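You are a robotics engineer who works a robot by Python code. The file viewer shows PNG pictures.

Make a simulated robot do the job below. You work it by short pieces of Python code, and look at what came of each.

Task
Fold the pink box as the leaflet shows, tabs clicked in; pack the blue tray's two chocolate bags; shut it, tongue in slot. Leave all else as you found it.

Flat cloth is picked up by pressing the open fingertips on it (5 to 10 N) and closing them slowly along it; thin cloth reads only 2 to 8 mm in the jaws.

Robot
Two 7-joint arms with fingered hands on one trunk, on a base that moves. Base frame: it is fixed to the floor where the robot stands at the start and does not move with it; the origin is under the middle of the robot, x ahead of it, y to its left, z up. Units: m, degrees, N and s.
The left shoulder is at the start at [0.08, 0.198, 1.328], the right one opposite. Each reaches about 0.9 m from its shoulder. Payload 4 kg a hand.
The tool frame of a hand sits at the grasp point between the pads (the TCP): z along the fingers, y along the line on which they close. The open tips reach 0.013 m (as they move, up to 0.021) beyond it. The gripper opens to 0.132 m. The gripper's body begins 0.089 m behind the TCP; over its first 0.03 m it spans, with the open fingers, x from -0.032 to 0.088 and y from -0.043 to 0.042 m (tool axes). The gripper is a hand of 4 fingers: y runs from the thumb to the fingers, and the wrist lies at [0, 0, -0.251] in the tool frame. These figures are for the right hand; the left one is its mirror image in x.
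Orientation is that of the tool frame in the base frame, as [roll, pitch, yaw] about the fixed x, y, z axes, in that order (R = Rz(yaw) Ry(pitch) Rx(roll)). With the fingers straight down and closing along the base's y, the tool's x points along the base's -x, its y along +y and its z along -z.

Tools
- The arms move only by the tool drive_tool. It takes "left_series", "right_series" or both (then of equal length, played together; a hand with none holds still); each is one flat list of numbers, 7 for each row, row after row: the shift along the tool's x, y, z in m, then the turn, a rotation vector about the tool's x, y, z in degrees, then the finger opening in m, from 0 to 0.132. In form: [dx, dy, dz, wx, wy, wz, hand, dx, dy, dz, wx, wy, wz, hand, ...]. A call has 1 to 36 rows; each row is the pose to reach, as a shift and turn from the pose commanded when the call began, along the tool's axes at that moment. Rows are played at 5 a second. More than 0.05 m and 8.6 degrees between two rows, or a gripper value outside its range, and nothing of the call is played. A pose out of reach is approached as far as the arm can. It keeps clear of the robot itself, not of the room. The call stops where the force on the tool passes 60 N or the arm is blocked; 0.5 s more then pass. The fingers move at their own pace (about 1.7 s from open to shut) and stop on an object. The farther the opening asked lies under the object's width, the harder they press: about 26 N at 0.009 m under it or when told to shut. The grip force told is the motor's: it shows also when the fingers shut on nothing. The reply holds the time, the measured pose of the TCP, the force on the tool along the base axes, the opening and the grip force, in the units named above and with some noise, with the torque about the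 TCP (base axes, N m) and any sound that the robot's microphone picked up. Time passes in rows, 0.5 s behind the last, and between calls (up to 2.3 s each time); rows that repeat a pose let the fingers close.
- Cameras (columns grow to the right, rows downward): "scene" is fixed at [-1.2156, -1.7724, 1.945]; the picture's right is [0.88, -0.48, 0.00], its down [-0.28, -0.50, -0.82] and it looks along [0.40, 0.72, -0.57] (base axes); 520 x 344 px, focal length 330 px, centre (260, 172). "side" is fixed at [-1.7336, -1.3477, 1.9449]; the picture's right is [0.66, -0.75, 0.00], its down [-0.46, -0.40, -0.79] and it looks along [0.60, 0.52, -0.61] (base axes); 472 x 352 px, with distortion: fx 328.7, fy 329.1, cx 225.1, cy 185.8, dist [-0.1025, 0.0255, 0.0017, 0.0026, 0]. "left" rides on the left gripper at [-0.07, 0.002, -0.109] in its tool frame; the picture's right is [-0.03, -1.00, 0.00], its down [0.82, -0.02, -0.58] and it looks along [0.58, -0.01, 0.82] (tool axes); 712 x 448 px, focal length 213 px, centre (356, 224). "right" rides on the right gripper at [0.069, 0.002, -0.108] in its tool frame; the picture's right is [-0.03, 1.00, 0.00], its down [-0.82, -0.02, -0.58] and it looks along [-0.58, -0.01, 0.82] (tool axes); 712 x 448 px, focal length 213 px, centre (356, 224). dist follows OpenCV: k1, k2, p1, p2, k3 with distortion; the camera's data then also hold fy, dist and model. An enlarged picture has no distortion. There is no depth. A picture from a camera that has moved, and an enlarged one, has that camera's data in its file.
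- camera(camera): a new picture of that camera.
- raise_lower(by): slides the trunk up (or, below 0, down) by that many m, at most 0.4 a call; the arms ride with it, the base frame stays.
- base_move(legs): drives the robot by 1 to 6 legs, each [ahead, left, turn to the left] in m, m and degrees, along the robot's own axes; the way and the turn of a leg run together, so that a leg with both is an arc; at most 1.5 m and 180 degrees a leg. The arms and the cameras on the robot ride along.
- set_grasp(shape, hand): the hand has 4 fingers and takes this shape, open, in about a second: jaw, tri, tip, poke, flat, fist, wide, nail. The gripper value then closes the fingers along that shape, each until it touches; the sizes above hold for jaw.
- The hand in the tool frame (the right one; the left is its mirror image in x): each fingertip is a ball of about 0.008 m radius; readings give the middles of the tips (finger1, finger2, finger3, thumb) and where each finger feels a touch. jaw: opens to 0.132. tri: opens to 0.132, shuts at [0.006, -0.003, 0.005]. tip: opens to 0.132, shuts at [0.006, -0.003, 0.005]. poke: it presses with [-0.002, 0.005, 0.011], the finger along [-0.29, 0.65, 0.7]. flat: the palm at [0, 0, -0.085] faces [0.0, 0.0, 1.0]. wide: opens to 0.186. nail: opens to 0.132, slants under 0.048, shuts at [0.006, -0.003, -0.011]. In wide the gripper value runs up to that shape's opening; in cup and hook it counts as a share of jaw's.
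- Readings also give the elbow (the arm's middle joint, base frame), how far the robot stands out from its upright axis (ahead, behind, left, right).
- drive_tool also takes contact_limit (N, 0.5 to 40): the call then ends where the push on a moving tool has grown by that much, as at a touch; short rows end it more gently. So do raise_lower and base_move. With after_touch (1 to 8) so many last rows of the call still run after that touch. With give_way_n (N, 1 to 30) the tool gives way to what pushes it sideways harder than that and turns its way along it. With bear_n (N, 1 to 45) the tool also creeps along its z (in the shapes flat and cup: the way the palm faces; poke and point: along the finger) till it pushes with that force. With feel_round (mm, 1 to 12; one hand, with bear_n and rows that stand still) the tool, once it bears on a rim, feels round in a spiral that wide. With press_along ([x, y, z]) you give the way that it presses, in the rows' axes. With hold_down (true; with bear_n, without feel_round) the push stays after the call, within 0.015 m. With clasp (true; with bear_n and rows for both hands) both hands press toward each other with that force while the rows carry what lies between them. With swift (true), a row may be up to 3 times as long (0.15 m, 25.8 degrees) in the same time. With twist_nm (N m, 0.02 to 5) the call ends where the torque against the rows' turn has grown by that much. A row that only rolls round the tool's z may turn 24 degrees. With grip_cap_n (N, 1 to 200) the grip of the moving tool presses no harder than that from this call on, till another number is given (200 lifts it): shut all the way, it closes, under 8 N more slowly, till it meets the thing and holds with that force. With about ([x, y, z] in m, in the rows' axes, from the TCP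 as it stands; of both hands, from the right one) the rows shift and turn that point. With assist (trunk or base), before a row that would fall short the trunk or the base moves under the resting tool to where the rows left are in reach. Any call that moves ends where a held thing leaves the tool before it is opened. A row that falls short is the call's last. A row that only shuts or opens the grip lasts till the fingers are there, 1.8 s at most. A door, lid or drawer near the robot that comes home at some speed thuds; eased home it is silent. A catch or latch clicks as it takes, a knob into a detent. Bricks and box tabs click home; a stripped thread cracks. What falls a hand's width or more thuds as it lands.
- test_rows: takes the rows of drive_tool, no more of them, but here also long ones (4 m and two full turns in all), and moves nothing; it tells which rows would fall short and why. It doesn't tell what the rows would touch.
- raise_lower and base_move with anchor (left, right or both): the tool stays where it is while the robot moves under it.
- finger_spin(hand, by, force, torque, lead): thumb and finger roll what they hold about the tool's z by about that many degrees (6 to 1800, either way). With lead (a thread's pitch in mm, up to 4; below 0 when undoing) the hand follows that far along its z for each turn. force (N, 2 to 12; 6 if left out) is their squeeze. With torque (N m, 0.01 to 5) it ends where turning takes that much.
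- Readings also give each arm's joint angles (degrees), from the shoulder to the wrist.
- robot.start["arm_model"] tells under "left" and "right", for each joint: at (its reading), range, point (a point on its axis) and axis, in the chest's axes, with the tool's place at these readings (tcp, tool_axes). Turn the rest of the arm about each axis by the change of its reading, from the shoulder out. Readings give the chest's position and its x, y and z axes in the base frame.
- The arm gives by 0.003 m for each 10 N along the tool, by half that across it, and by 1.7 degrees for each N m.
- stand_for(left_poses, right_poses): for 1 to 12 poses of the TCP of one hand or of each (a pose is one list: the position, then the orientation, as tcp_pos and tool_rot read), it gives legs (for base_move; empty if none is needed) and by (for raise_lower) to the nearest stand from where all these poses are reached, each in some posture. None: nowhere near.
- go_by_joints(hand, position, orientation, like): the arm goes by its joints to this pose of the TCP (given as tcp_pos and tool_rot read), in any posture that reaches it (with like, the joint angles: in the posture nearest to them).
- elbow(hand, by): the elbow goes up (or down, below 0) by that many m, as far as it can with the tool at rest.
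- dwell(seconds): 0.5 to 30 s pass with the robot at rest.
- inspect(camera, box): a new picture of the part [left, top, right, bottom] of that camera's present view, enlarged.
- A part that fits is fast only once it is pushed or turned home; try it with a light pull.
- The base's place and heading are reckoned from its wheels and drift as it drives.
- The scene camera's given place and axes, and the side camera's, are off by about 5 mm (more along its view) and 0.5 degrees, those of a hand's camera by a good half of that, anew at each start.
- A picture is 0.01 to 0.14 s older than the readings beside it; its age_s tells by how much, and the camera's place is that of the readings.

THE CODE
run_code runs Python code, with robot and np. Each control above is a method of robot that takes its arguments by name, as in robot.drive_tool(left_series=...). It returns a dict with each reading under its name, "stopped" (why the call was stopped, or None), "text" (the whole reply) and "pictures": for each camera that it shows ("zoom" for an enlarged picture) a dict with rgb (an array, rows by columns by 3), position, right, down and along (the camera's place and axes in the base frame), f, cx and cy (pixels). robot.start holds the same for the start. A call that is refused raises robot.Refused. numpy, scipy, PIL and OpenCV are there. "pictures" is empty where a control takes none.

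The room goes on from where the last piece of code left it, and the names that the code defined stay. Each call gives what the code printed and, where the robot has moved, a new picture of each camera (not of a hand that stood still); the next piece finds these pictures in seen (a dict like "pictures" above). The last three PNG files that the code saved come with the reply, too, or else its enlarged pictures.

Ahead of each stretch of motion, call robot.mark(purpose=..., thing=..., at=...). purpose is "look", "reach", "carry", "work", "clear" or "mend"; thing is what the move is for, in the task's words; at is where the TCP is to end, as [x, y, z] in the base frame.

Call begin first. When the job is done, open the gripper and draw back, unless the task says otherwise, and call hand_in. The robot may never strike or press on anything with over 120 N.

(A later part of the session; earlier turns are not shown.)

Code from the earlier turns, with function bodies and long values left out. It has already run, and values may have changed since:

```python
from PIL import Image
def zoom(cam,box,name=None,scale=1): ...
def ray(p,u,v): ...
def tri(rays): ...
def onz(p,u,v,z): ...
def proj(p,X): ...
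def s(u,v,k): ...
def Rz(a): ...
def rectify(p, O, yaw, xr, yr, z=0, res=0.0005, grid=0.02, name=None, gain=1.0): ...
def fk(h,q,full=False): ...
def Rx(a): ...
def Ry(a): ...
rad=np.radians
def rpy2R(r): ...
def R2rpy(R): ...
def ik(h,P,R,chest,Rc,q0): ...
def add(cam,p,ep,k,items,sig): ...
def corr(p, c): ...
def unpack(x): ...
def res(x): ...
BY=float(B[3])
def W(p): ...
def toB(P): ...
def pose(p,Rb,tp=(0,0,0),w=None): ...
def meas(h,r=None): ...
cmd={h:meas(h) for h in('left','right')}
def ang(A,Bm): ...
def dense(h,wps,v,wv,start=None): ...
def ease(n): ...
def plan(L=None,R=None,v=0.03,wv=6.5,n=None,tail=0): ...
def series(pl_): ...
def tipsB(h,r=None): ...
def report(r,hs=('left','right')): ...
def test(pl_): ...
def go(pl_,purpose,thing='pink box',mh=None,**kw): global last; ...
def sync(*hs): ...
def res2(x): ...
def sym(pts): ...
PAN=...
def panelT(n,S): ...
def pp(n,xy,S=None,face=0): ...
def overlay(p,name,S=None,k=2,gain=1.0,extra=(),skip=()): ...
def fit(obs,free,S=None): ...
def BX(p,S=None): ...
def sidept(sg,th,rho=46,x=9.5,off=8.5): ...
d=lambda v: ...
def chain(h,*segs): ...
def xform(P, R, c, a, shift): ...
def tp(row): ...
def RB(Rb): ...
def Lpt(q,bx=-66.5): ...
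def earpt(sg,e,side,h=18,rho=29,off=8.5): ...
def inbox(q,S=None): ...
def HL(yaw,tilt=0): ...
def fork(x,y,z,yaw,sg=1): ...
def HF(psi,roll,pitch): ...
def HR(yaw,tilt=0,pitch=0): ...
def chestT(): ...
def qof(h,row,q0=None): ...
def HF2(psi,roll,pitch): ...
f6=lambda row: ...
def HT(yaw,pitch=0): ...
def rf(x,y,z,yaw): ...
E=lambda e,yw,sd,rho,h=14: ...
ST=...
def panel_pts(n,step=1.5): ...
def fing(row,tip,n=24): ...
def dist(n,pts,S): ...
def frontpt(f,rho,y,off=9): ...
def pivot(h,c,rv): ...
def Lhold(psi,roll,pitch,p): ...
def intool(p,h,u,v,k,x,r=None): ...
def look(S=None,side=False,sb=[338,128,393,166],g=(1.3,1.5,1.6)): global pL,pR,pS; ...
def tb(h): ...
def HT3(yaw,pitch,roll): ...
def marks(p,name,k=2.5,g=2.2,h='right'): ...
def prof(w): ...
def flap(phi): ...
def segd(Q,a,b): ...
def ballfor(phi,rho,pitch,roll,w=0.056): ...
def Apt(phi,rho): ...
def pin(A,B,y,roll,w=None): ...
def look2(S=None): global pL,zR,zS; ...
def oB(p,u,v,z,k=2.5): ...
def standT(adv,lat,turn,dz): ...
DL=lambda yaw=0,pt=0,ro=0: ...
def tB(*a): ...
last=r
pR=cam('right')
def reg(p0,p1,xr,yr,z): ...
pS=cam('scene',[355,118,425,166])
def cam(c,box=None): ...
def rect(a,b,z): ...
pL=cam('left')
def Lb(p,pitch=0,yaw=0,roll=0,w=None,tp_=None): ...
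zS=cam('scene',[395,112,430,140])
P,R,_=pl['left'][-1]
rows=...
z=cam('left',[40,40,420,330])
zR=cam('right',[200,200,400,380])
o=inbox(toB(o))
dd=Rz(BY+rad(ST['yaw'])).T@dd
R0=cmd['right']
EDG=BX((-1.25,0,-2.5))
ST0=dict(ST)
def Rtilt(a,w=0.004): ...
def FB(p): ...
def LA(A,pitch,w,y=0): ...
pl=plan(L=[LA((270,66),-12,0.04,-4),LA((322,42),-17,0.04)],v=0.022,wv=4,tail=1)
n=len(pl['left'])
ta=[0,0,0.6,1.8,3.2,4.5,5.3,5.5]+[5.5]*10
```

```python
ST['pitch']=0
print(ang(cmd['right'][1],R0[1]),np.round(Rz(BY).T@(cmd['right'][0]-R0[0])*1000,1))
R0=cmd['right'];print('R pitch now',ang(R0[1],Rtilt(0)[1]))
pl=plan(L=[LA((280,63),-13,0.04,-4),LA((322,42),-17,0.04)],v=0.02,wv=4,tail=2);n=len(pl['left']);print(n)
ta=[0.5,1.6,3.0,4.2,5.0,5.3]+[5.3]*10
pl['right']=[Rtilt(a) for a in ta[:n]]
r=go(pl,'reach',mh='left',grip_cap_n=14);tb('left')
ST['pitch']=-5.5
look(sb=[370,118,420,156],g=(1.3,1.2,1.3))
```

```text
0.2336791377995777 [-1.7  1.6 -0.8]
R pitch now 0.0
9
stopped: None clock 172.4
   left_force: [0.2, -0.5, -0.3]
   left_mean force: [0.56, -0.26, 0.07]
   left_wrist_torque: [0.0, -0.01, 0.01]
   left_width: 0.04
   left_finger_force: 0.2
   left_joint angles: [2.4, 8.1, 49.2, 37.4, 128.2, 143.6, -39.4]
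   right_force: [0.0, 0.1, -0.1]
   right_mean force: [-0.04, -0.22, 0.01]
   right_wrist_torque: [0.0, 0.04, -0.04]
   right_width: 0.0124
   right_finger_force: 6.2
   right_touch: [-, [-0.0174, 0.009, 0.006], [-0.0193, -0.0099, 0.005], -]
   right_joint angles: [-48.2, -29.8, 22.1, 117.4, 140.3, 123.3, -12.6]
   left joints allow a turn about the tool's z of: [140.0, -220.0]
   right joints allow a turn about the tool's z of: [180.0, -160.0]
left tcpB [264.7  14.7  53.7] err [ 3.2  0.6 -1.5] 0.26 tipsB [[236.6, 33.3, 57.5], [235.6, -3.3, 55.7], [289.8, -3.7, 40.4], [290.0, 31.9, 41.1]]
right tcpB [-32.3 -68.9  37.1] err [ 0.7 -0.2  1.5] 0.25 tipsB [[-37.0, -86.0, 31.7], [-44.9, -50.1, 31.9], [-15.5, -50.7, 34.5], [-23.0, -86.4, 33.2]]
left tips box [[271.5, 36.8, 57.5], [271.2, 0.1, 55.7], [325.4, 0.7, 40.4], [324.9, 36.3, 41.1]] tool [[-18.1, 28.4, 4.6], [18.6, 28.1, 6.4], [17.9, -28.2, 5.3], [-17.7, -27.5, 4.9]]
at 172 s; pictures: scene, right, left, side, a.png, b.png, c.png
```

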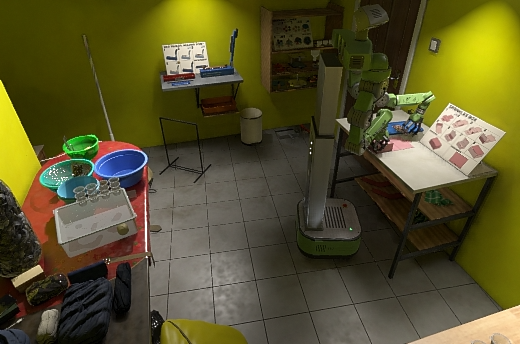

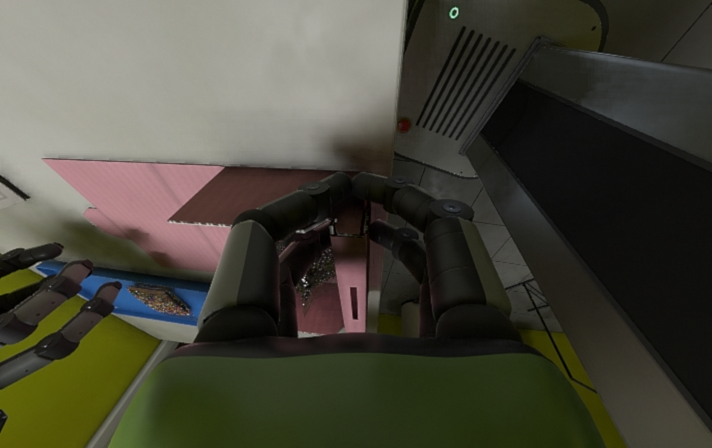

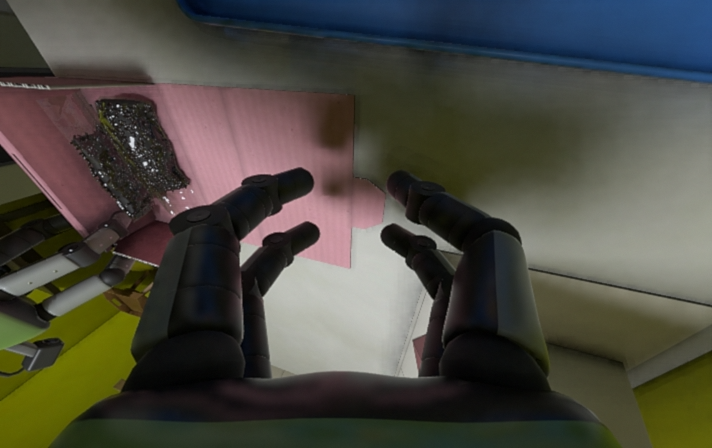

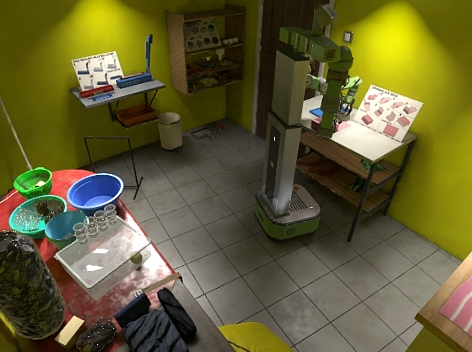

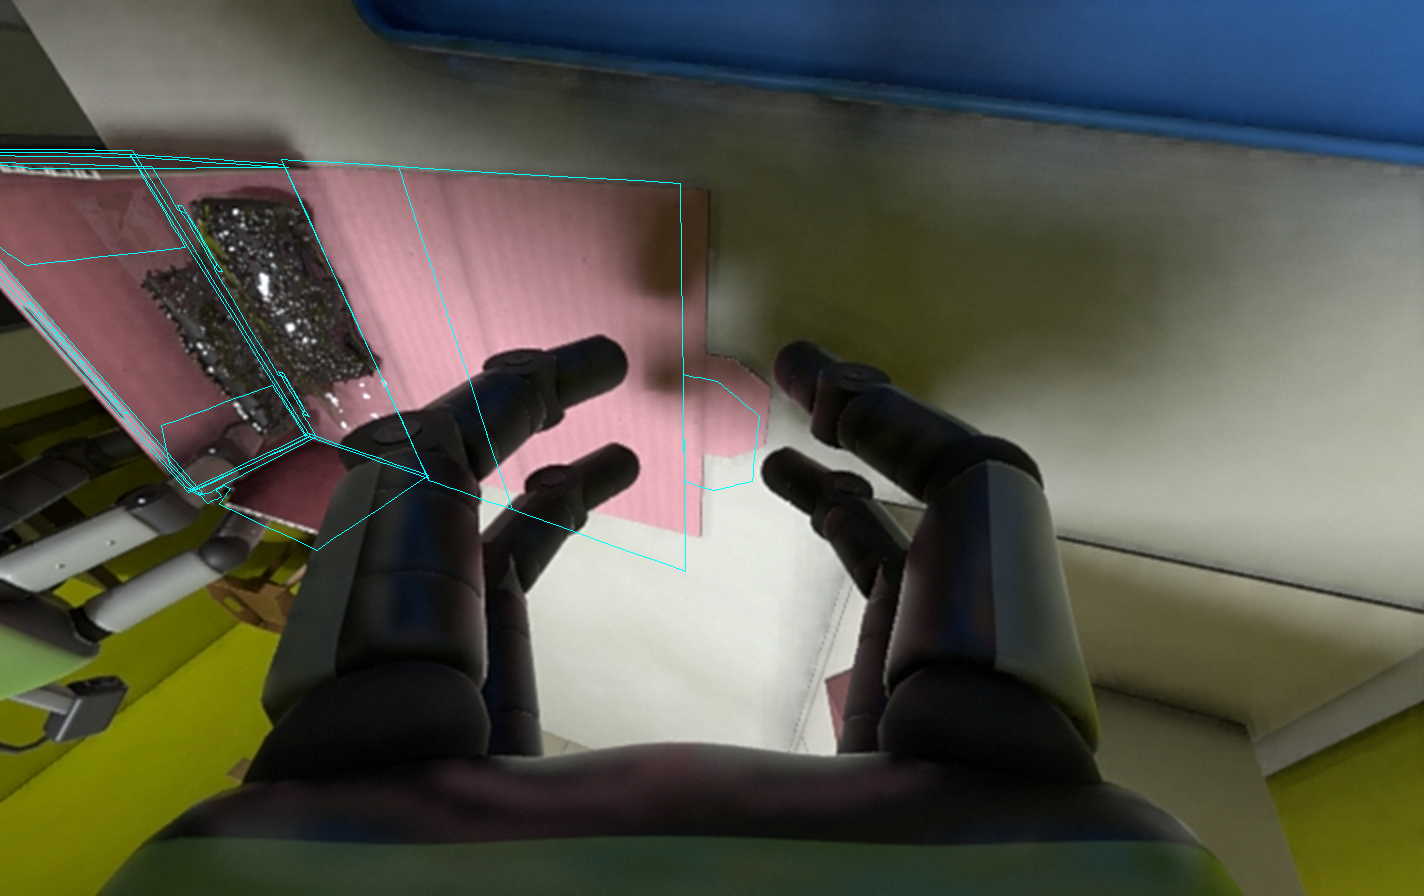

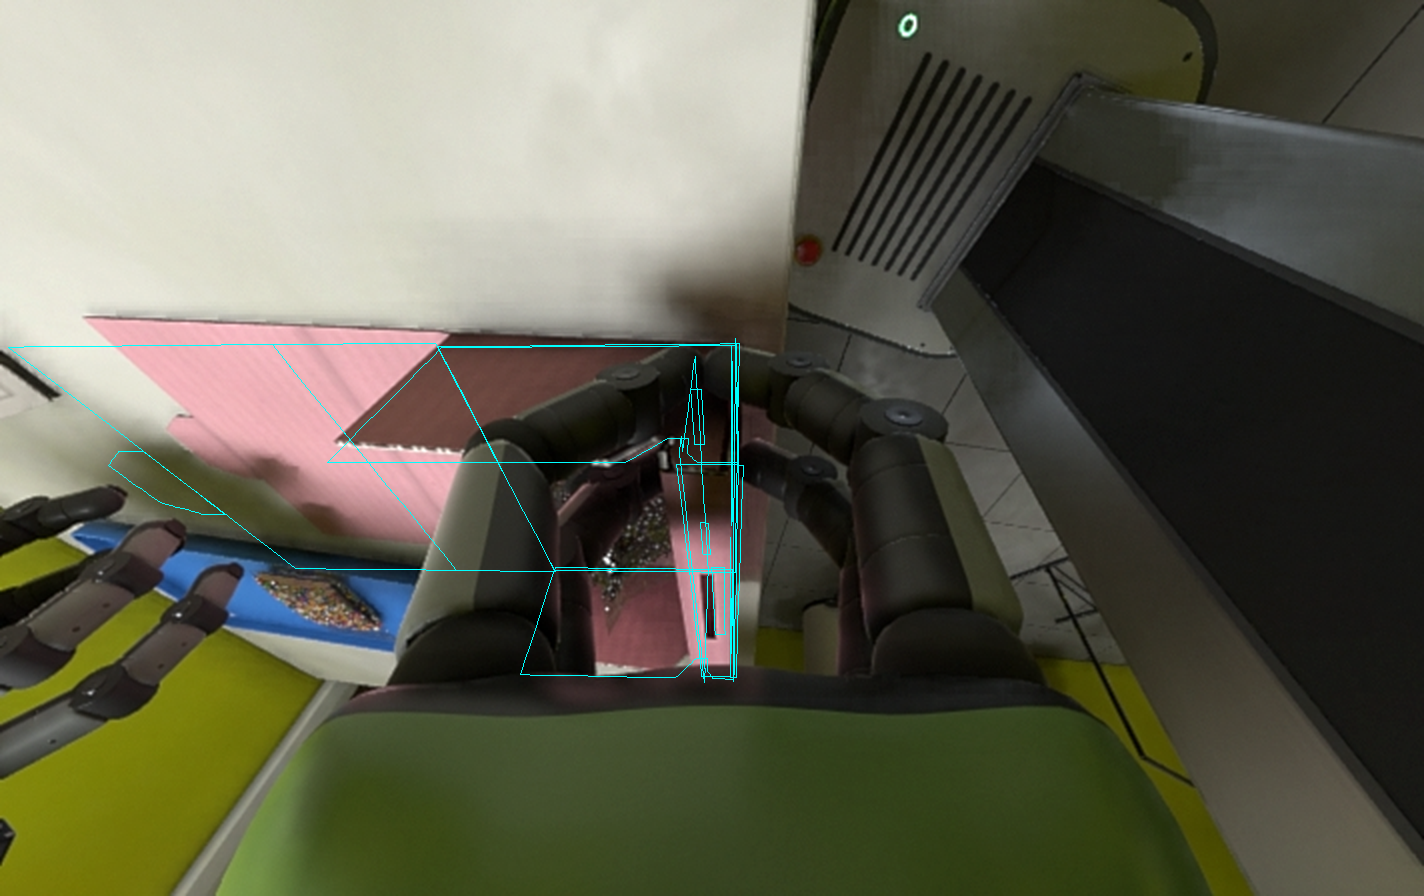

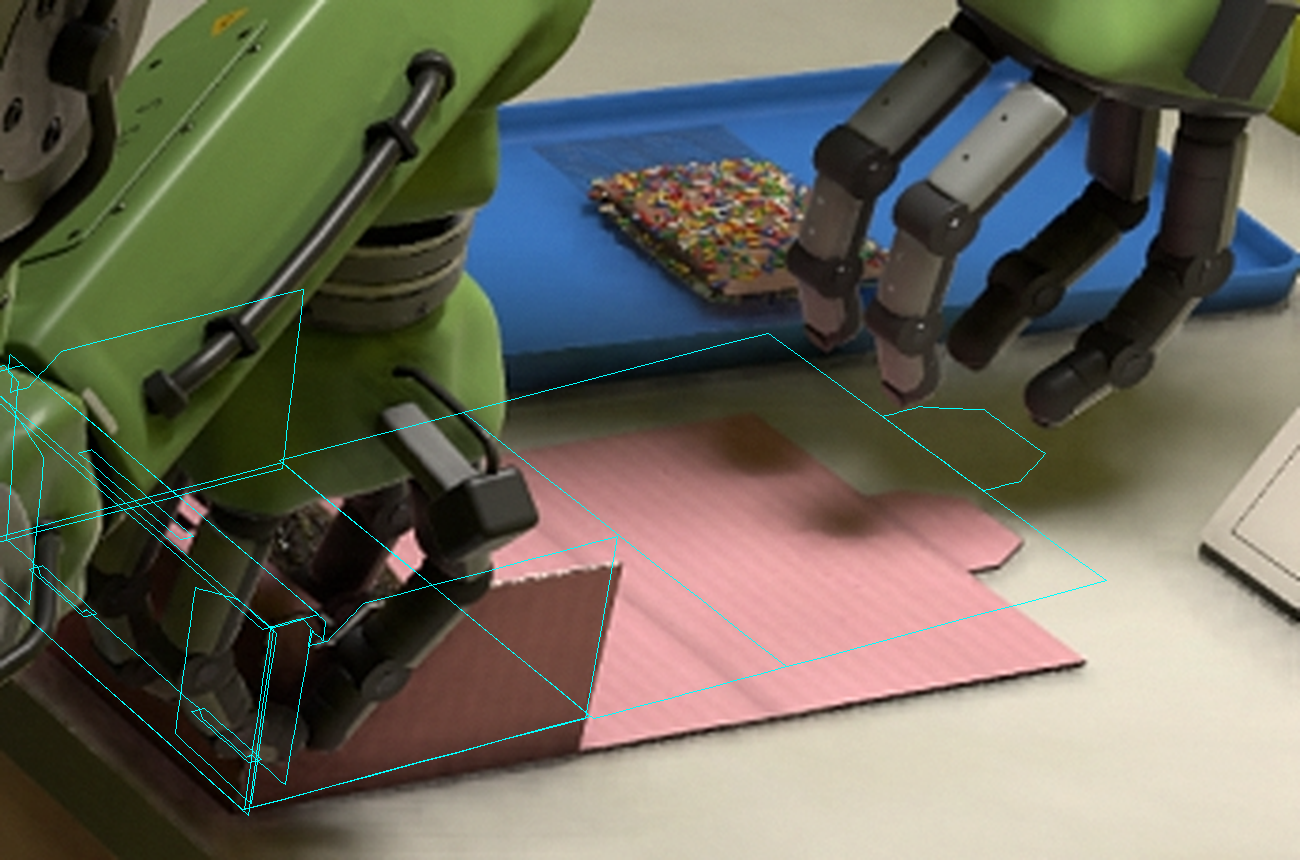

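```python
ST['pitch']=0
r=go({'right':[Rtilt(5.3,0.0)]*3},'work',grip_cap_n=24)
if r['stopped']: print('STOP');R1=cmd['right']
else:
    r=go({'right':[Rtilt(a,0.0) for a in(6.3,8,9.6,10.8,11.3,11.3,11.3)]},'work')
look(sb=[370,118,420,156],g=(1.3,1.2,1.3))
```

```text
stopped: None clock 173.7
   left_force: [0.2, 0.9, -0.3]
   left_mean force: [0.09, 0.06, -0.05]
   left_wrist_torque: [0.01, 0.0, -0.01]
   left_width: 0.04
   left_finger_force: 0.0
   left_joint angles: [2.3, 8.1, 49.2, 37.5, 128.2, 143.5, -39.3]
   right_force: [0.6, -0.6, -0.4]
   right_mean force: [0.04, 0.04, 0.03]
   right_wrist_torque: [0.01, 0.05, -0.04]
   right_width: 0.0112
   right_finger_force: 9.8
   right_touch: [-, [-0.0182, 0.0094, 0.0047], [-0.0192, -0.0111, 0.0044], -]
   right_joint angles: [-48.2, -29.8, 22.1, 117.3, 140.3, 123.3, -12.6]
   right joints allow a turn about the tool's z of: [180.0, -160.0]
left tcpB [264.9  14.5  53.7] err [ 3.4  0.4 -1.5] 0.45 tipsB [[236.8, 33.3, 57.4], [235.7, -3.4, 55.6], [289.9, -4.0, 40.5], [290.2, 31.6, 41.1]]
right tcpB [-32.  -68.8  37. ] err [ 1.  -0.1  1.4] 0.25 tipsB [[-35.5, -86.2, 33.0], [-44.6, -50.0, 31.8], [-15.2, -50.7, 34.4], [-24.3, -86.5, 33.1]]
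stopped: stopped in row 7 (right hand): the held thing left the tool; the commanded pose is now the measured one clock 175.6
   left_force: [-0.5, -0.3, -0.3]
   left_mean force: [-0.22, -0.27, -0.32]
   left_wrist_torque: [-0.01, 0.01, 0.04]
   left_width: 0.04
   left_finger_force: 0.0
   left_joint angles: [2.3, 8.1, 49.2, 37.4, 128.2, 143.5, -39.3]
   right_force: [-0.1, 0.3, -0.9]
   right_mean force: [-0.15, 0.32, -0.29]
   right_wrist_torque: [0.04, 0.1, 0.02]
   right_width: 0.0113
   right_finger_force: 15.9
   right_touch: [-, [-0.018, 0.008, 0.0052], [-0.0179, -0.011, 0.0049], -]
   right_joint angles: [-52.5, -33.0, 19.0, 122.0, 141.6, 113.3, -4.0]
   right joints allow a turn about the tool's z of: [170.0, -170.0]
   stopped in row 7 (right hand): the held thing left the tool; the commanded pose is now the measured one
left tcpB [264.9  14.5  53.7] err [ 3.4  0.4 -1.5] 0.45 tipsB [[236.8, 33.3, 57.4], [235.7, -3.4, 55.6], [289.9, -4.0, 40.5], [290.2, 31.6, 41.1]]
right tcpB [-35.7 -70.6  38.7] err [0. 0. 0.] 0.0 tipsB [[-38.6, -87.9, 35.0], [-47.8, -52.0, 34.2], [-18.7, -52.5, 37.7], [-28.8, -88.5, 36.2]]
at 176 s; pictures: scene, right, side, a.png, b.png, c.png
```

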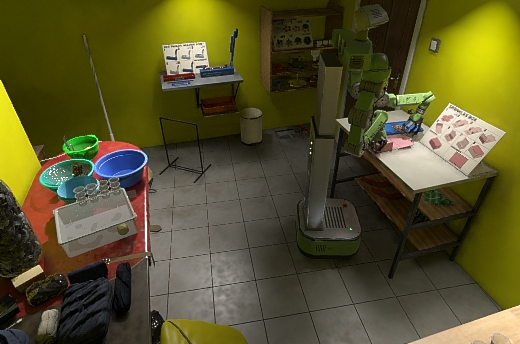

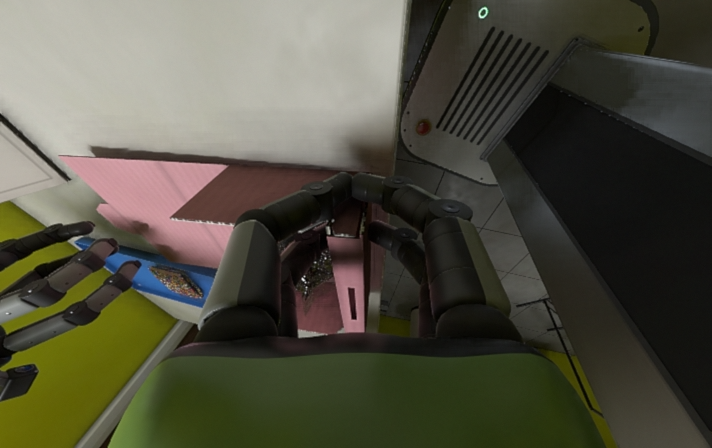

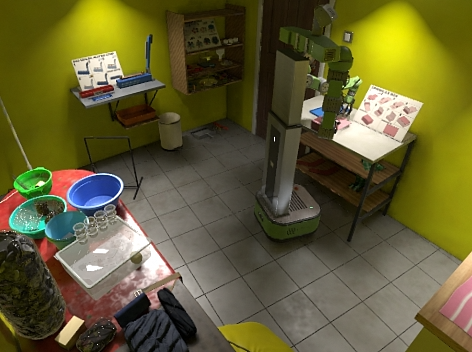

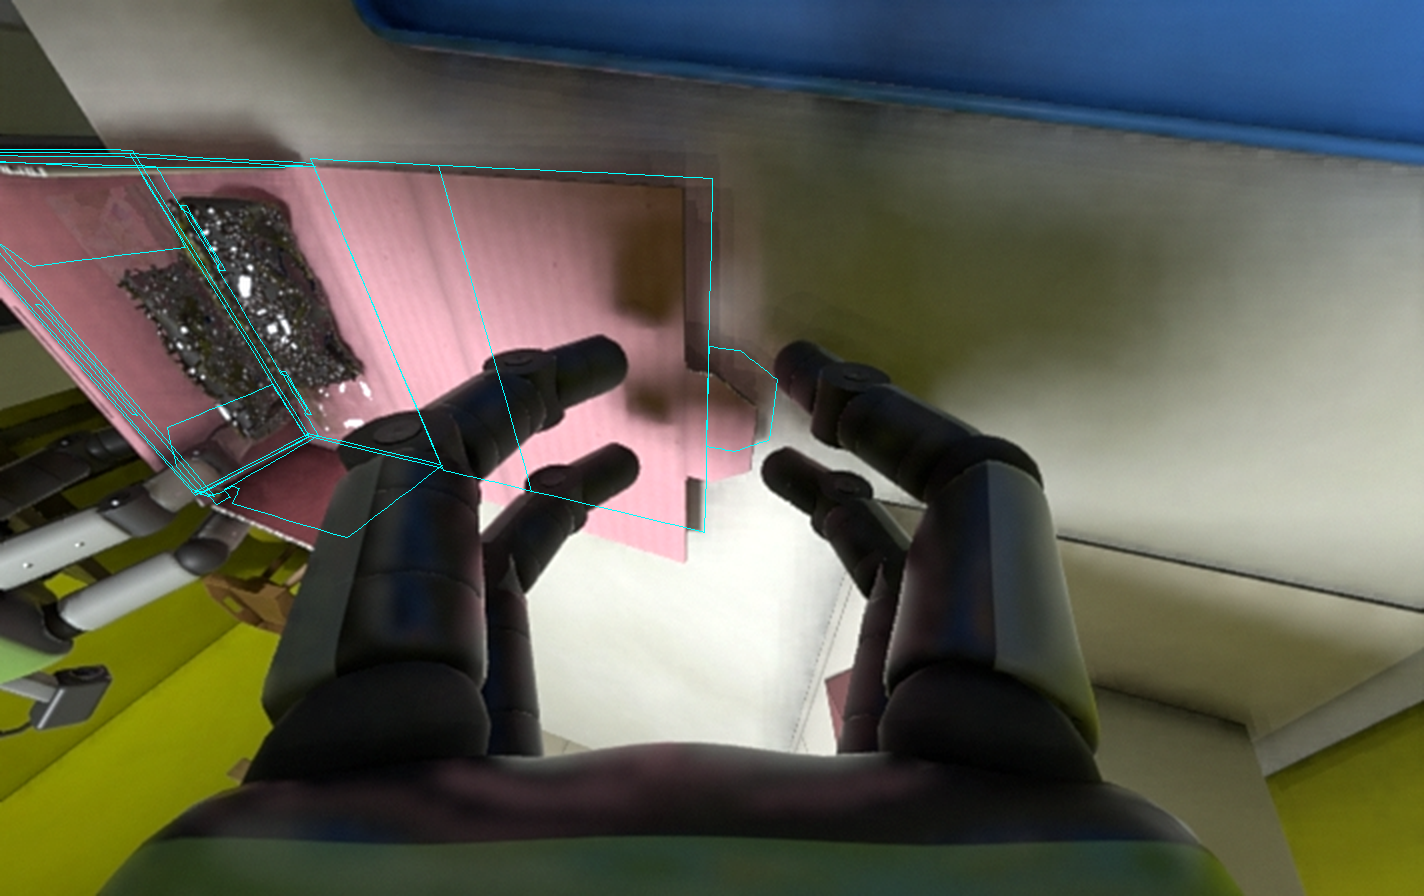

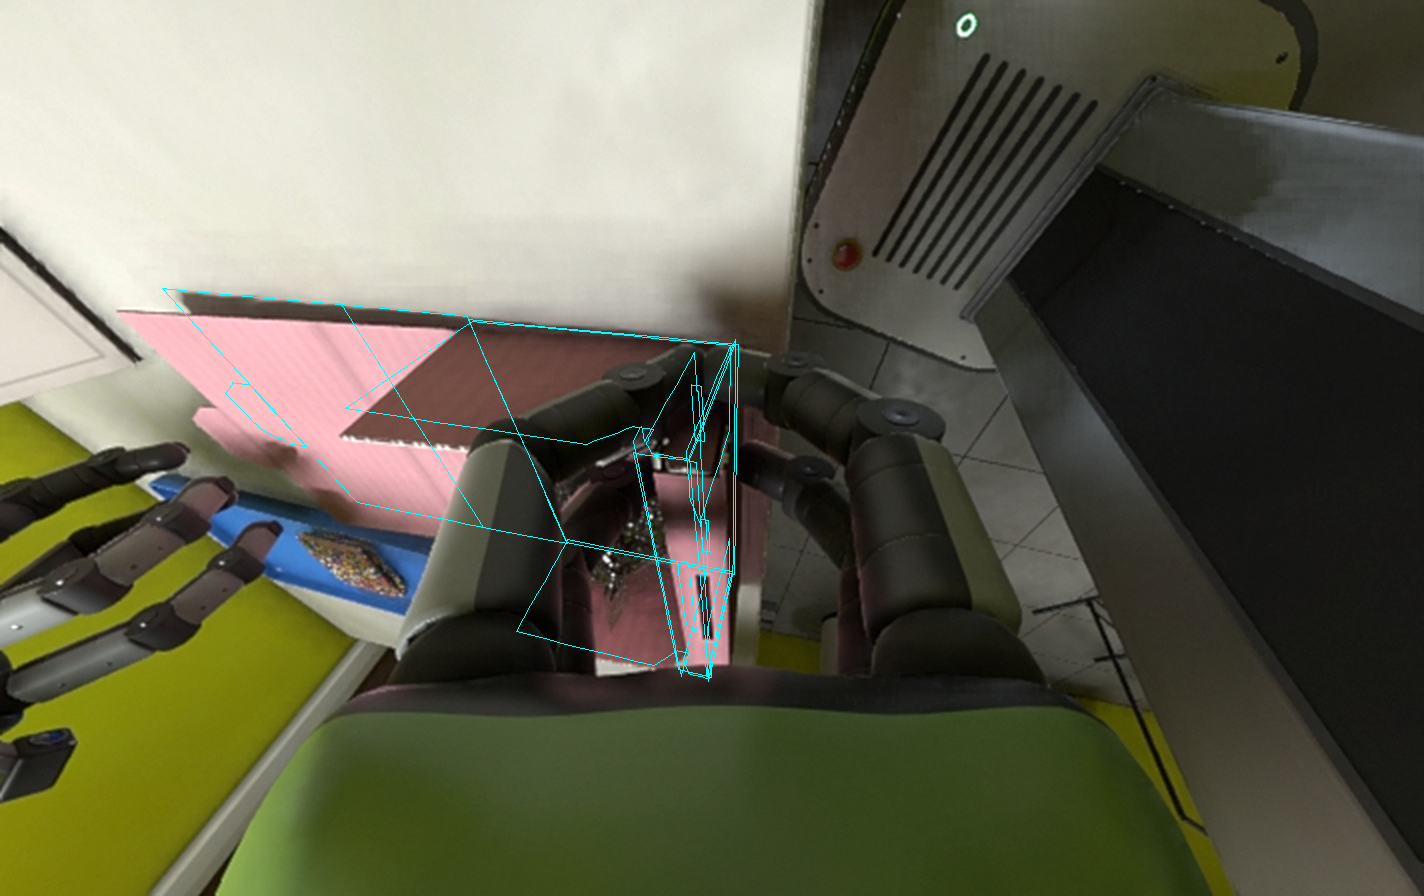

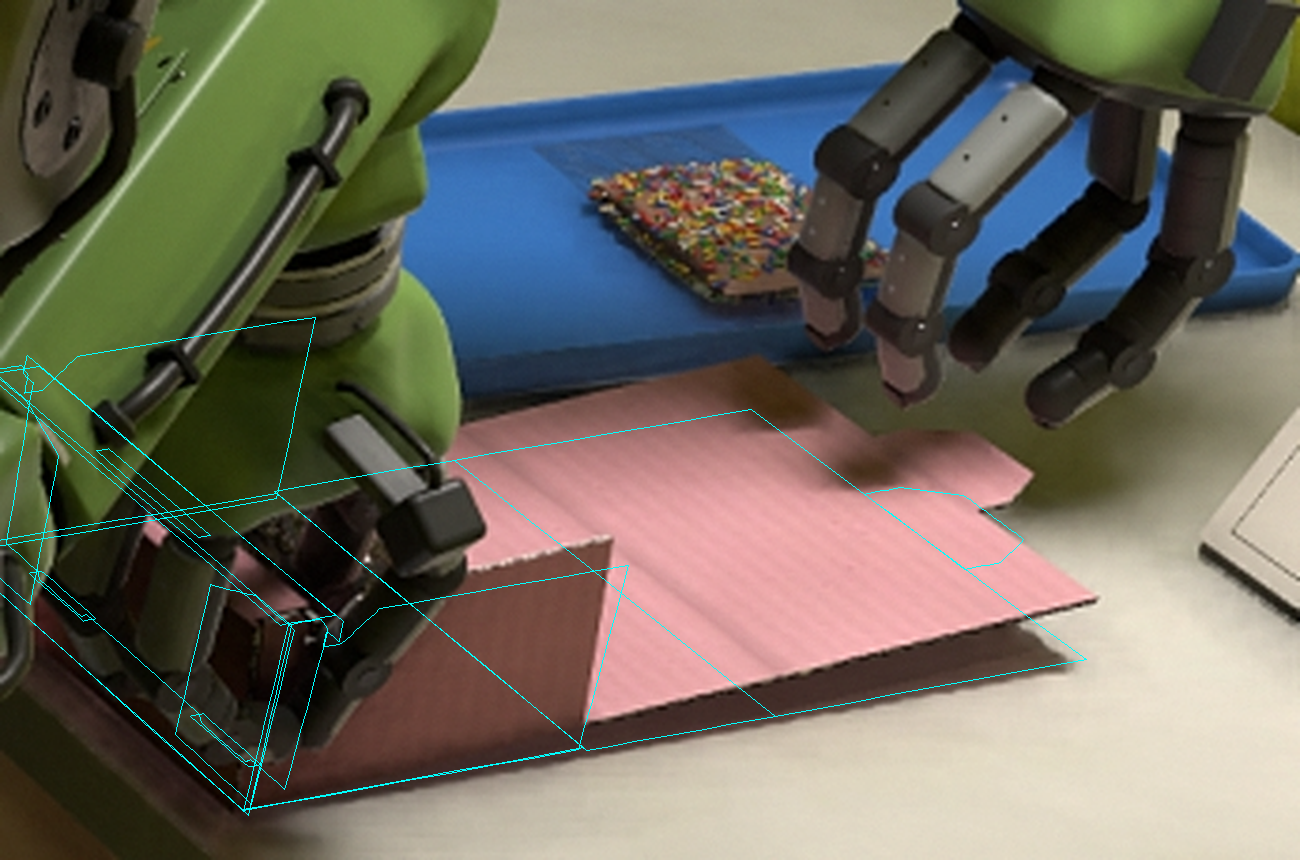

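```python
import inspect as _i
print(PAN)
print(EDG, ST0)
look(ST,sb=[370,118,420,156])
obs=[(pL,2,'lid',(283.2,80),683,188),(pL,2,'lid',(283.2,-80),686,561),(pL,2,'tongue',(311.5,14.3),756,407),(pL,2,'tongue',(311.5,-14.3),751,468),
(pS,2.5,'lid',(283.2,80),758,355),(pS,2.5,'lid',(283.2,-80),1098,597),(pS,2.5,'tongue',(311.5,-14.3),1032,472),(pR,2,'lid',(283.2,-80),117,310)]
S1=fit(obs,['x','y','yaw','pitch'])
look(S1,sb=[370,118,420,156])
```

```text
{'base': (None, None, None, [[(0, 78.5), (113, 78.5), (113, -78.5), (0, -78.5)], [(14.7, 28.7), (19, 28.7), (19, 58.5), (14.7, 58.5)], [(14.7, -28.7), (19, -28.7), (19, -58.5), (14.7, -58.5)]]), 'front': ('base', (0, 0), (0, 1, 0), [[(0, 80), (-63, 80), (-63, -80), (0, -80)]]), 'strip': ('front', (-63, 0), (0, 1, 0), [[(-63, 77), (-80.6, 77), (-80.6, -77), (-63, -77)], [(-68.4, 26.7), (-72.6, 26.7), (-72.6, -26.7), (-68.4, -26.7)]]), 'inner': ('strip', (-80.6, 0), (0, 1, 0), [[(-80.6, 82.5), (-87, 82.5), (-87, 77), (-141, 74.2), (-141, 57), (-143, 55), (-143, 32), (-141, 30), (-141, -30), (-143, -32), (-143, -55), (-141, -57), (-141, -74.2), (-87, -77), (-87, -82.5), (-80.6, -82.5)]]), 'back': ('base', (113, 0), (0, -1, 0), [[(113, 80), (176.5, 80), (176.5, -80), (113, -80)]]), 'lid': ('back', (176.5, 0), (0, -1, 0), [[(176.5, 80), (283.2, 80), (283.2, -80), (176.5, -80)]]), 'tongue': ('lid', (283.2, 0), (0, -1, 0), [[(283.2, 24), (296, 24), (311.5, 14.3), (311.5, -14.3), (296, -24), (283.2, -24)]]), 'sideL': ('base', (0, 78.5), (1, 0, 0), [[(1.5, 78.5), (1.5, 140.8), (12, 140.8), (15, 137), (15, 131), (21, 131), (31, 140.8), (112.5, 140.8), (112.5, 78.5)]]), 'earL': ('sideL', (1.5, 0), (0, 1, 0), [[(1.5, 81), (1.5, 139.5), (-18, 139.5), (-38, 131.6), (-38, 81)]]), 'sideR': ('base', (0, -78.5), (-1, 0, 0), [[(1.5, -78.5),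 (1.5, -140.8), (12, -140.8), (15, -137), (15, -131), (21, -131), (31, -140.8), (112.5, -140.8), (112.5, -78.5)]]), 'earR': ('sideR', (1.5, 0), (0, 1, 0), [[(1.5, -81), (1.5, -139.5), (-18, -139.5), (-38, -131.6), (-38, -81)]])}
[-36.7498   1.5229  -2.5   ] {'front': 90, 'strip': 90, 'inner': 90, 'back': 0.0, 'lid': 0.0, 'tongue': 0.0, 'sideL': 89, 'earL': 90, 'sideR': 89, 'earR': 90, 'x': -35.5, 'y': 1.5, 'yaw': -1.05, 'z': 0.0, 'pitch': 0.0, 'roll': 0.0}
{'x': -38.0, 'y': 1.7, 'yaw': -1.2, 'pitch': -4.2} res px [-1.  -2.7 -0.2 -0.2  0.6 -0.3 -0.2  1.1  0.4 -1.  -1.2  1.6  1.   1.4
 -1.7 -1.6]
at 176 s; pictures: a.png, b.png, c.png
```

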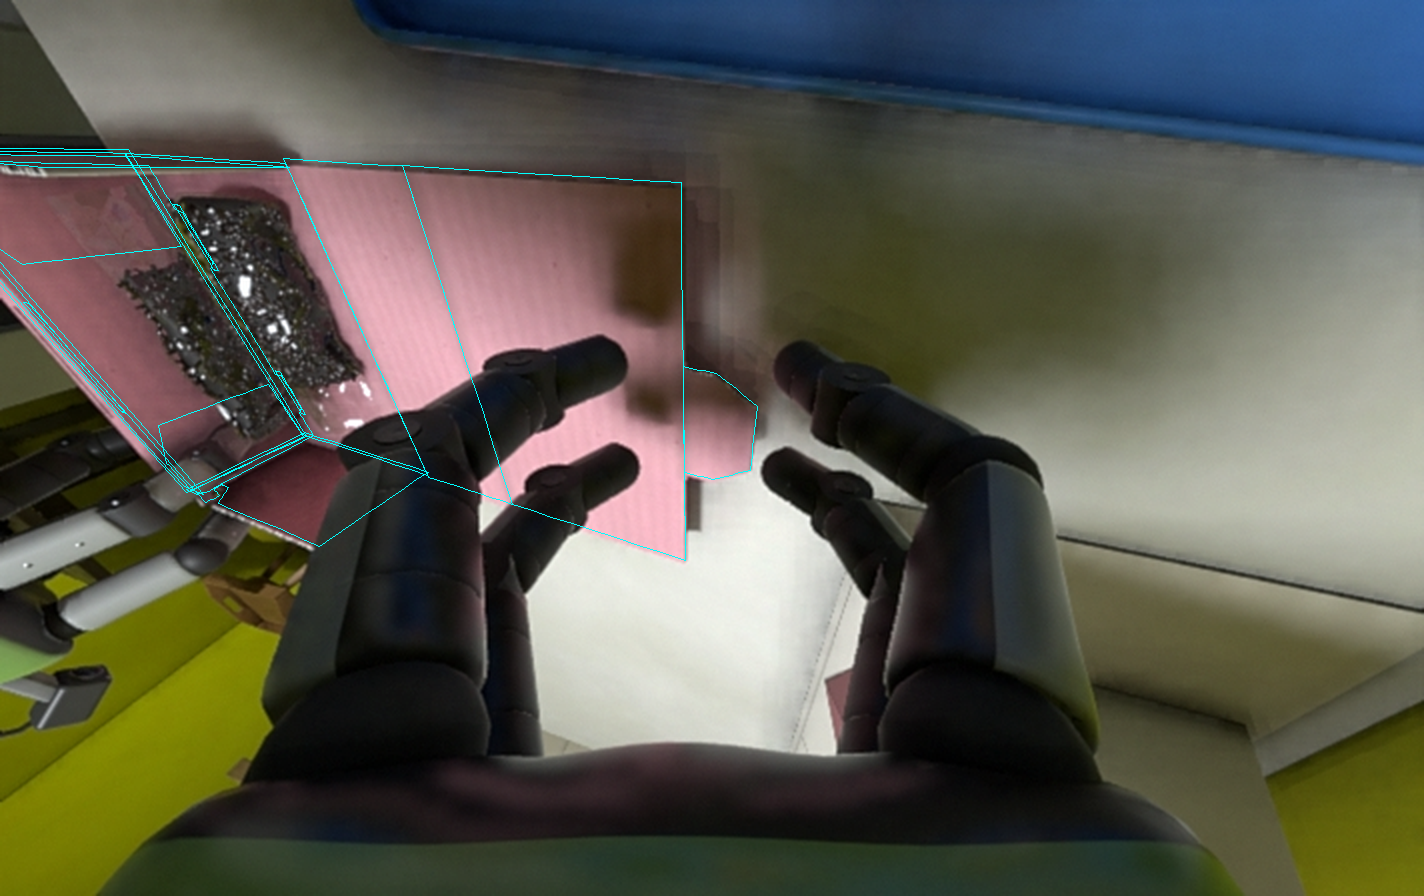

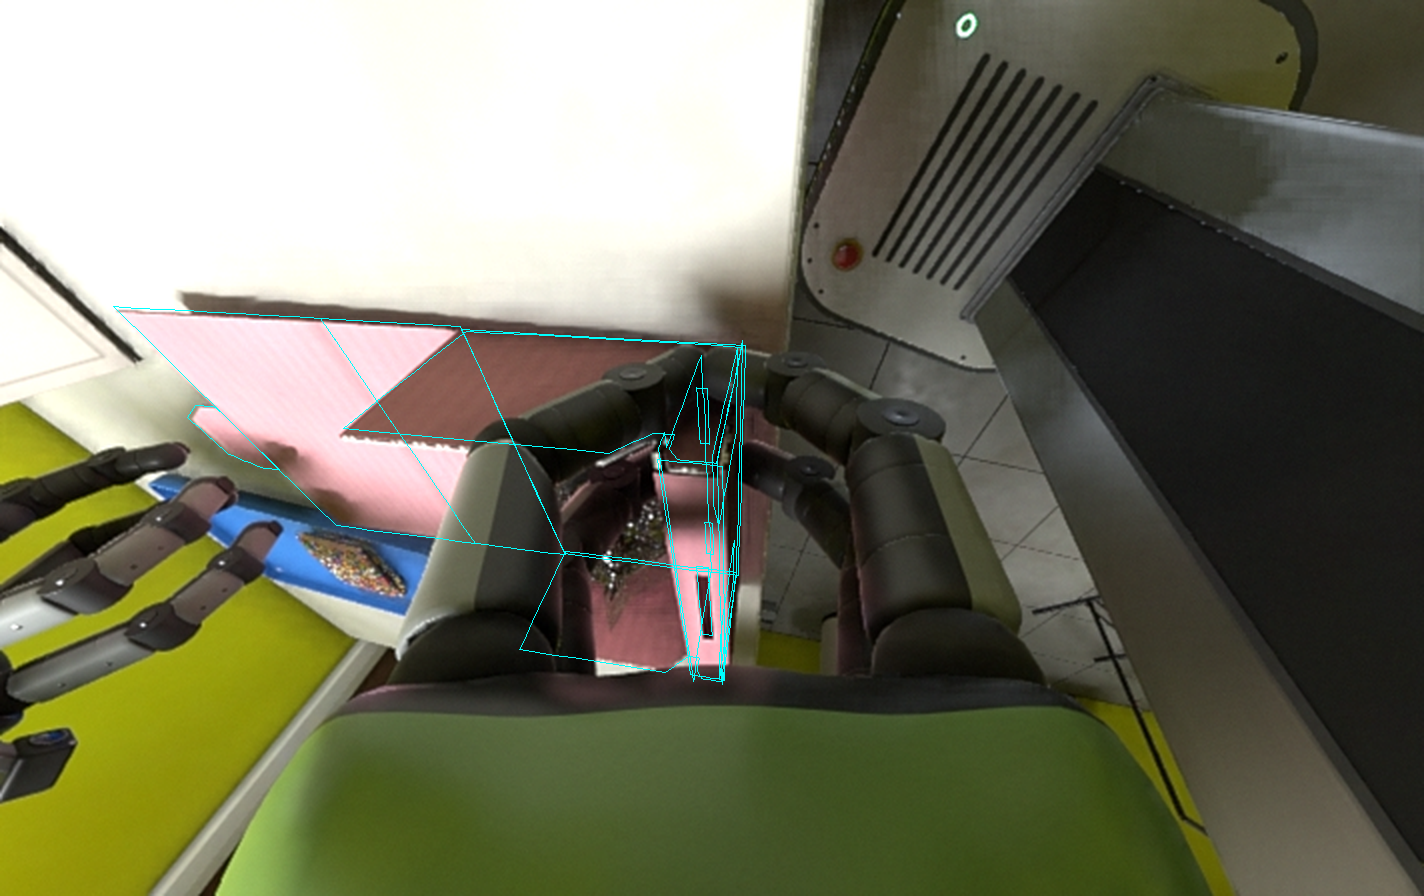

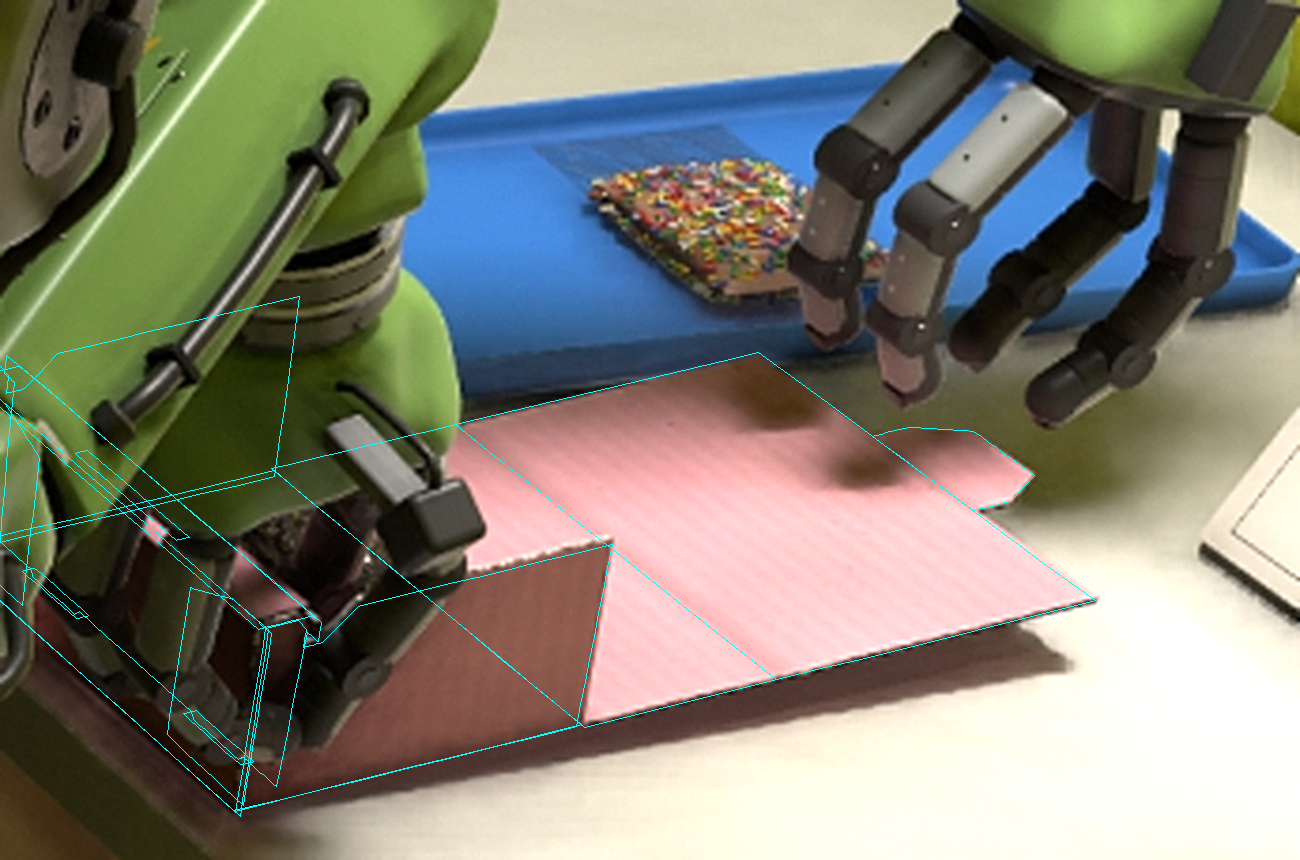

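```python
ST=dict(S1)
import types
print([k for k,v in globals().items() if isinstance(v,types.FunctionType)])
tb('left');tb('right')
print(last['text'])
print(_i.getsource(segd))
```

```text
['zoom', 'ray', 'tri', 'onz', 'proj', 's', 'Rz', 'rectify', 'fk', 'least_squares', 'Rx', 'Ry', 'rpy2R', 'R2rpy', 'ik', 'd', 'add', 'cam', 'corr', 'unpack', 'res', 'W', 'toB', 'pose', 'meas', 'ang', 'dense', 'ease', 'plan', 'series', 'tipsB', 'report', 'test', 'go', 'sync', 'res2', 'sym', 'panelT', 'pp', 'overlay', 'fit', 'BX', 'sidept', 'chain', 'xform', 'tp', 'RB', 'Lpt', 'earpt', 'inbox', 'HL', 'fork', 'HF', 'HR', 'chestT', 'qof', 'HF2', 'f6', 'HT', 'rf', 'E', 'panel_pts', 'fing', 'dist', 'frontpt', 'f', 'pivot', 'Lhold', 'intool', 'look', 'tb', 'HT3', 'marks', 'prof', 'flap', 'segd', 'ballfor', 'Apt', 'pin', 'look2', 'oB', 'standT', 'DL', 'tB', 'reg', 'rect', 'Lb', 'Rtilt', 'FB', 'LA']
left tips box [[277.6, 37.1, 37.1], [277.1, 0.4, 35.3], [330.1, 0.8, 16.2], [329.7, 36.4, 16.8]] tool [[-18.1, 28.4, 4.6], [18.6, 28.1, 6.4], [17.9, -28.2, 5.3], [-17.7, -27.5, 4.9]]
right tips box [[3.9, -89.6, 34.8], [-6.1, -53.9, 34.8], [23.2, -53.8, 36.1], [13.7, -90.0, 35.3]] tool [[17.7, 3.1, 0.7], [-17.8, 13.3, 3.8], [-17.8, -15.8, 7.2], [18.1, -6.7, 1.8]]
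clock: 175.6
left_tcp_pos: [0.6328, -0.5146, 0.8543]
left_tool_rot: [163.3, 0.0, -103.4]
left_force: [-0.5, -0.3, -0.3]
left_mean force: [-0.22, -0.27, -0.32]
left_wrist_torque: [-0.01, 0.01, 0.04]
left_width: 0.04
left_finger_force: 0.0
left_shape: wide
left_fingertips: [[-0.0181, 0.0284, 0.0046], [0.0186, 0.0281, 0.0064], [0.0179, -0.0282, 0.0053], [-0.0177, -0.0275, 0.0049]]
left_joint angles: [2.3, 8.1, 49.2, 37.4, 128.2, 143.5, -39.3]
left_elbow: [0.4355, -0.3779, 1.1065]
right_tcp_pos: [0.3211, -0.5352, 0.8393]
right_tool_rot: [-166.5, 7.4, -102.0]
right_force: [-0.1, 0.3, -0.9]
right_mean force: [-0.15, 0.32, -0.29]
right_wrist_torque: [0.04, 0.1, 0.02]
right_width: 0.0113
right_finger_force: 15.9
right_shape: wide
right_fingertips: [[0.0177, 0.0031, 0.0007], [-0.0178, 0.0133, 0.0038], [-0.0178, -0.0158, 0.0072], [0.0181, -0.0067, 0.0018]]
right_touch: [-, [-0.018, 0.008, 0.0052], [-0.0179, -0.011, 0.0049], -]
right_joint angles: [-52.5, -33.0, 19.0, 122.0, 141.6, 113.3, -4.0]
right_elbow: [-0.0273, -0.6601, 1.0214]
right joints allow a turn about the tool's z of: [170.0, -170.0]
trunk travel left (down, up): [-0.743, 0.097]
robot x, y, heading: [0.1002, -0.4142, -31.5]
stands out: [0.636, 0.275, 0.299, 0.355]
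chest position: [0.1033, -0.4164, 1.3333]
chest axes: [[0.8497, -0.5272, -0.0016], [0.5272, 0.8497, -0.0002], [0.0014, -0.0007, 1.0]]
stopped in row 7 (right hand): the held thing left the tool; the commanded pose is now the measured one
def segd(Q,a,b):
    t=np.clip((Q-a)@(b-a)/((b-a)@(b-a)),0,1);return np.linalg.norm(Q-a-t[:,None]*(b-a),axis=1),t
at 176 s; pictures: none, as the robot has not moved
```

```python
def u2(a): return np.array([np.cos(rad(a)),np.sin(rad(a))])
def n2(a): return np.array([-np.sin(rad(a)),np.cos(rad(a))])
def lid2lev(q,al): return 283.2*u2(al)-1.25*n2(al)+q[0]*u2(al)+q[1]*n2(al)
WL=0.04
def fingers2(A,pitch,w=WL):
    # rear & front finger centre lines in level frame, A = rear ball
    pr=prof(w+0.006);tip=pr[0]
    ex=u2(pitch);ez=n2(pitch)
    rear=np.array([A+(-(y)+tip[0])*ex-(z-tip[1])*ez for y,z,r in pr])
    front=np.array([A+(y+tip[0])*ex-(z-tip[1]+1.0)*ez for y,z,r in pr])
    return rear,front,pr[:,2]
from scipy.optimize import brentq
def foldpose(t,clear=1.2,s_=8.0,lever=20.5):
    def ball(pr):
        lam=57+pr
        if t<lam: return 28.3*u2(t)-1.25*n2(t)-s_*u2(lam)-8*n2(lam)
        return lever*u2(t)-9.25*n2(t)
    pr=brentq(lambda p:ball(p)[1]-56.3*np.sin(rad(p))-1.0*np.cos(rad(p))-(9.25+clear),-40,30)
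    return ball(pr),pr
for t in [0,10,20,30,40,50,60,75,90,105,120,135]:
    b,pr=foldpose(t);al=max(0,min(4.2,np.degrees(np.arcsin((8.3+1.25-b[1])/(283.2+b[0])))))
    A=lid2lev(b,al);rear,front,r_=fingers2(A,pr+al)
    c=lid2lev((0,0),al);tp_=lid2lev(28.3*u2(t),al)
    print(t,np.round(b,1),round(pr,1),round(al,2),np.round(A,1),'rear-tongue',round((segd(rear,c,tp_)[0]-r_-1.25).min(),1),'front-tongue',round((segd(front,c,tp_)[0]-r_-1.25).min(),1),'front xi',round(front[0,0]-c[0],1),
      np.round(qof('left',LA(A,pr+al,WL))[0] if isinstance(qof('left',LA(A,pr+al,WL)),tuple) else qof('left',LA(A,pr+al,WL))))
```

```text
0 [ 25.8 -12.3] -24.8 4.05 [309.2   8.3] rear-tongue -0.4 front-tongue 14.2 front xi -22.4 [  2.  10.  43.  36. 131. 141. -37.]
10 [26.6 -7.5] -19.6 3.16 [309.8   8.3] rear-tongue -0.4 front-tongue 15.2 front xi -23.2 [  2.   5.  45.  42. 132. 138. -35.]
20 [26.5 -2.8] -14.6 2.28 [309.6   8.3] rear-tongue -0.3 front-tongue 16.6 front xi -24.4 [  1.   1.  47.  47. 134. 135. -32.]
30 [25.5  1.8] -9.9 1.45 [308.6   8.3] rear-tongue -0.3 front-tongue 18.4 front xi -26.1 [  0.  -4.  47.  53. 135. 132. -29.]
40 [23.8  6. ] -5.6 0.66 [306.9   8.3] rear-tongue -0.3 front-tongue 20.6 front xi -28.2 [ -1.  -7.  48.  57. 136. 128. -26.]
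50 [21.2  9.7] -1.7 0 [304.4   8.5] rear-tongue -0.2 front-tongue 23.3 front xi -30.8 [ -1. -10.  47.  62. 137. 125. -24.]
60 [18.3 13.1] 1.7 0 [301.5  11.9] rear-tongue -0.0 front-tongue 26.1 front xi -33.7 [ -2. -14.  47.  67. 137. 122. -21.]
75 [14.2 17.4] 6.1 0 [297.4  16.2] rear-tongue -0.0 front-tongue 29.7 front xi -37.4 [ -4. -18.  47.  72. 138. 118. -18.]
90 [ 9.3 20.5] 9.3 0 [292.4  19.2] rear-tongue 0.0 front-tongue 32.7 front xi -41.9 [ -5. -21.  46.  77. 138. 115. -15.]
105 [ 3.6 22.2] 11.0 0 [286.8  20.9] rear-tongue -0.0 front-tongue 33.4 front xi -47.2 [ -6. -23.  46.  80. 138. 113. -13.]
120 [-2.2 22.4] 11.2 0 [281.   21.1] rear-tongue 0.0 front-tongue 31.8 front xi -53.1 [ -6. -24.  46.  81. 138. 113. -13.]
135 [-8. 21.] 9.8 0 [275.2  19.8] rear-tongue 0.0 front-tongue 30.7 front xi -59.0 [ -6. -24.  46.  81. 138. 115. -14.]
at 176 s; pictures: none, as the robot has not moved
```

```python
def fingers2(A,pitch,w=WL):
    pr=prof(w+0.010);tip=pr[0]
    ex=u2(pitch);ez=n2(pitch)
    rear=np.array([A+(-(y)+tip[0])*ex-(z-tip[1])*ez for y,z,r in pr])
    front=np.array([A+(y+tip[0])*ex-(z-tip[1]+1.0)*ez for y,z,r in pr])
    return rear,front,pr[:,2]
sync('left')
pl=plan(L=[LA((326,22),-21,WL),LA((322,10),-22.5,WL),LA((311,8),-22.5,WL)],v=0.012)
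print(len(pl['left']))
r=go(pl,'reach',thing='tongue',contact_limit=4)
tb('left');print([np.round(inbox(t,dict(ST,pitch=0)),1) for t in tipsB('left')])
look(ST,sb=[385,125,420,151])
```

```text
4
stopped: stopped in row 2 (right hand): the held thing left the tool; the commanded pose is now the measured one clock 177.0
   left_force: [-0.1, 0.0, -0.5]
   left_wrist_torque: [-0.02, -0.02, -0.02]
   left_width: 0.04
   left_finger_force: 0.1
   left_joint angles: [2.8, 12.8, 44.4, 34.0, 129.9, 142.7, -39.2]
   right_force: [0.1, 1.0, 0.1]
   right_wrist_torque: [0.0, 0.08, -0.02]
   right_width: 0.0115
   right_finger_force: 15.5
   right_touch: [-, [-0.0181, 0.0083, 0.005], [-0.0188, -0.011, 0.0056], -]
   right_joint angles: [-52.6, -33.0, 19.0, 122.0, 141.6, 113.3, -4.0]
   left joints allow a turn about the tool's z of: [140.0, -220.0]
   stopped in row 2 (right hand): the held thing left the tool; the commanded pose is now the measured one
left tcpB [262.5  12.2  40.7] err [0. 0. 0.] 0.0 tipsB [[234.7, 31.0, 46.1], [233.5, -5.7, 44.4], [286.7, -6.3, 26.1], [287.0, 29.3, 26.6]]
right tcpB [-36.  -70.5  38.8] err [-0.3  0.   0.1] 0.0 tipsB [[-38.9, -87.9, 35.1], [-48.1, -52.0, 34.3], [-19.0, -52.4, 37.8], [-27.5, -88.4, 36.7]]
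left tips box [[274.7, 34.7, 25.9], [274.2, -2.0, 24.3], [325.9, -1.5, 2.1], [325.5, 34.2, 2.6]] tool [[-18.1, 28.4, 4.6], [18.6, 28.1, 6.4], [17.9, -28.2, 5.3], [-17.7, -27.5, 4.9]]
[array([272. ,  34.7,  46.1]), array([271.6,  -2. ,  44.4]), array([324.9,  -1.5,  26.1]), array([324.4,  34.2,  26.6])]
at 177 s; pictures: scene, left, side, a.png, b.png, c.png
```

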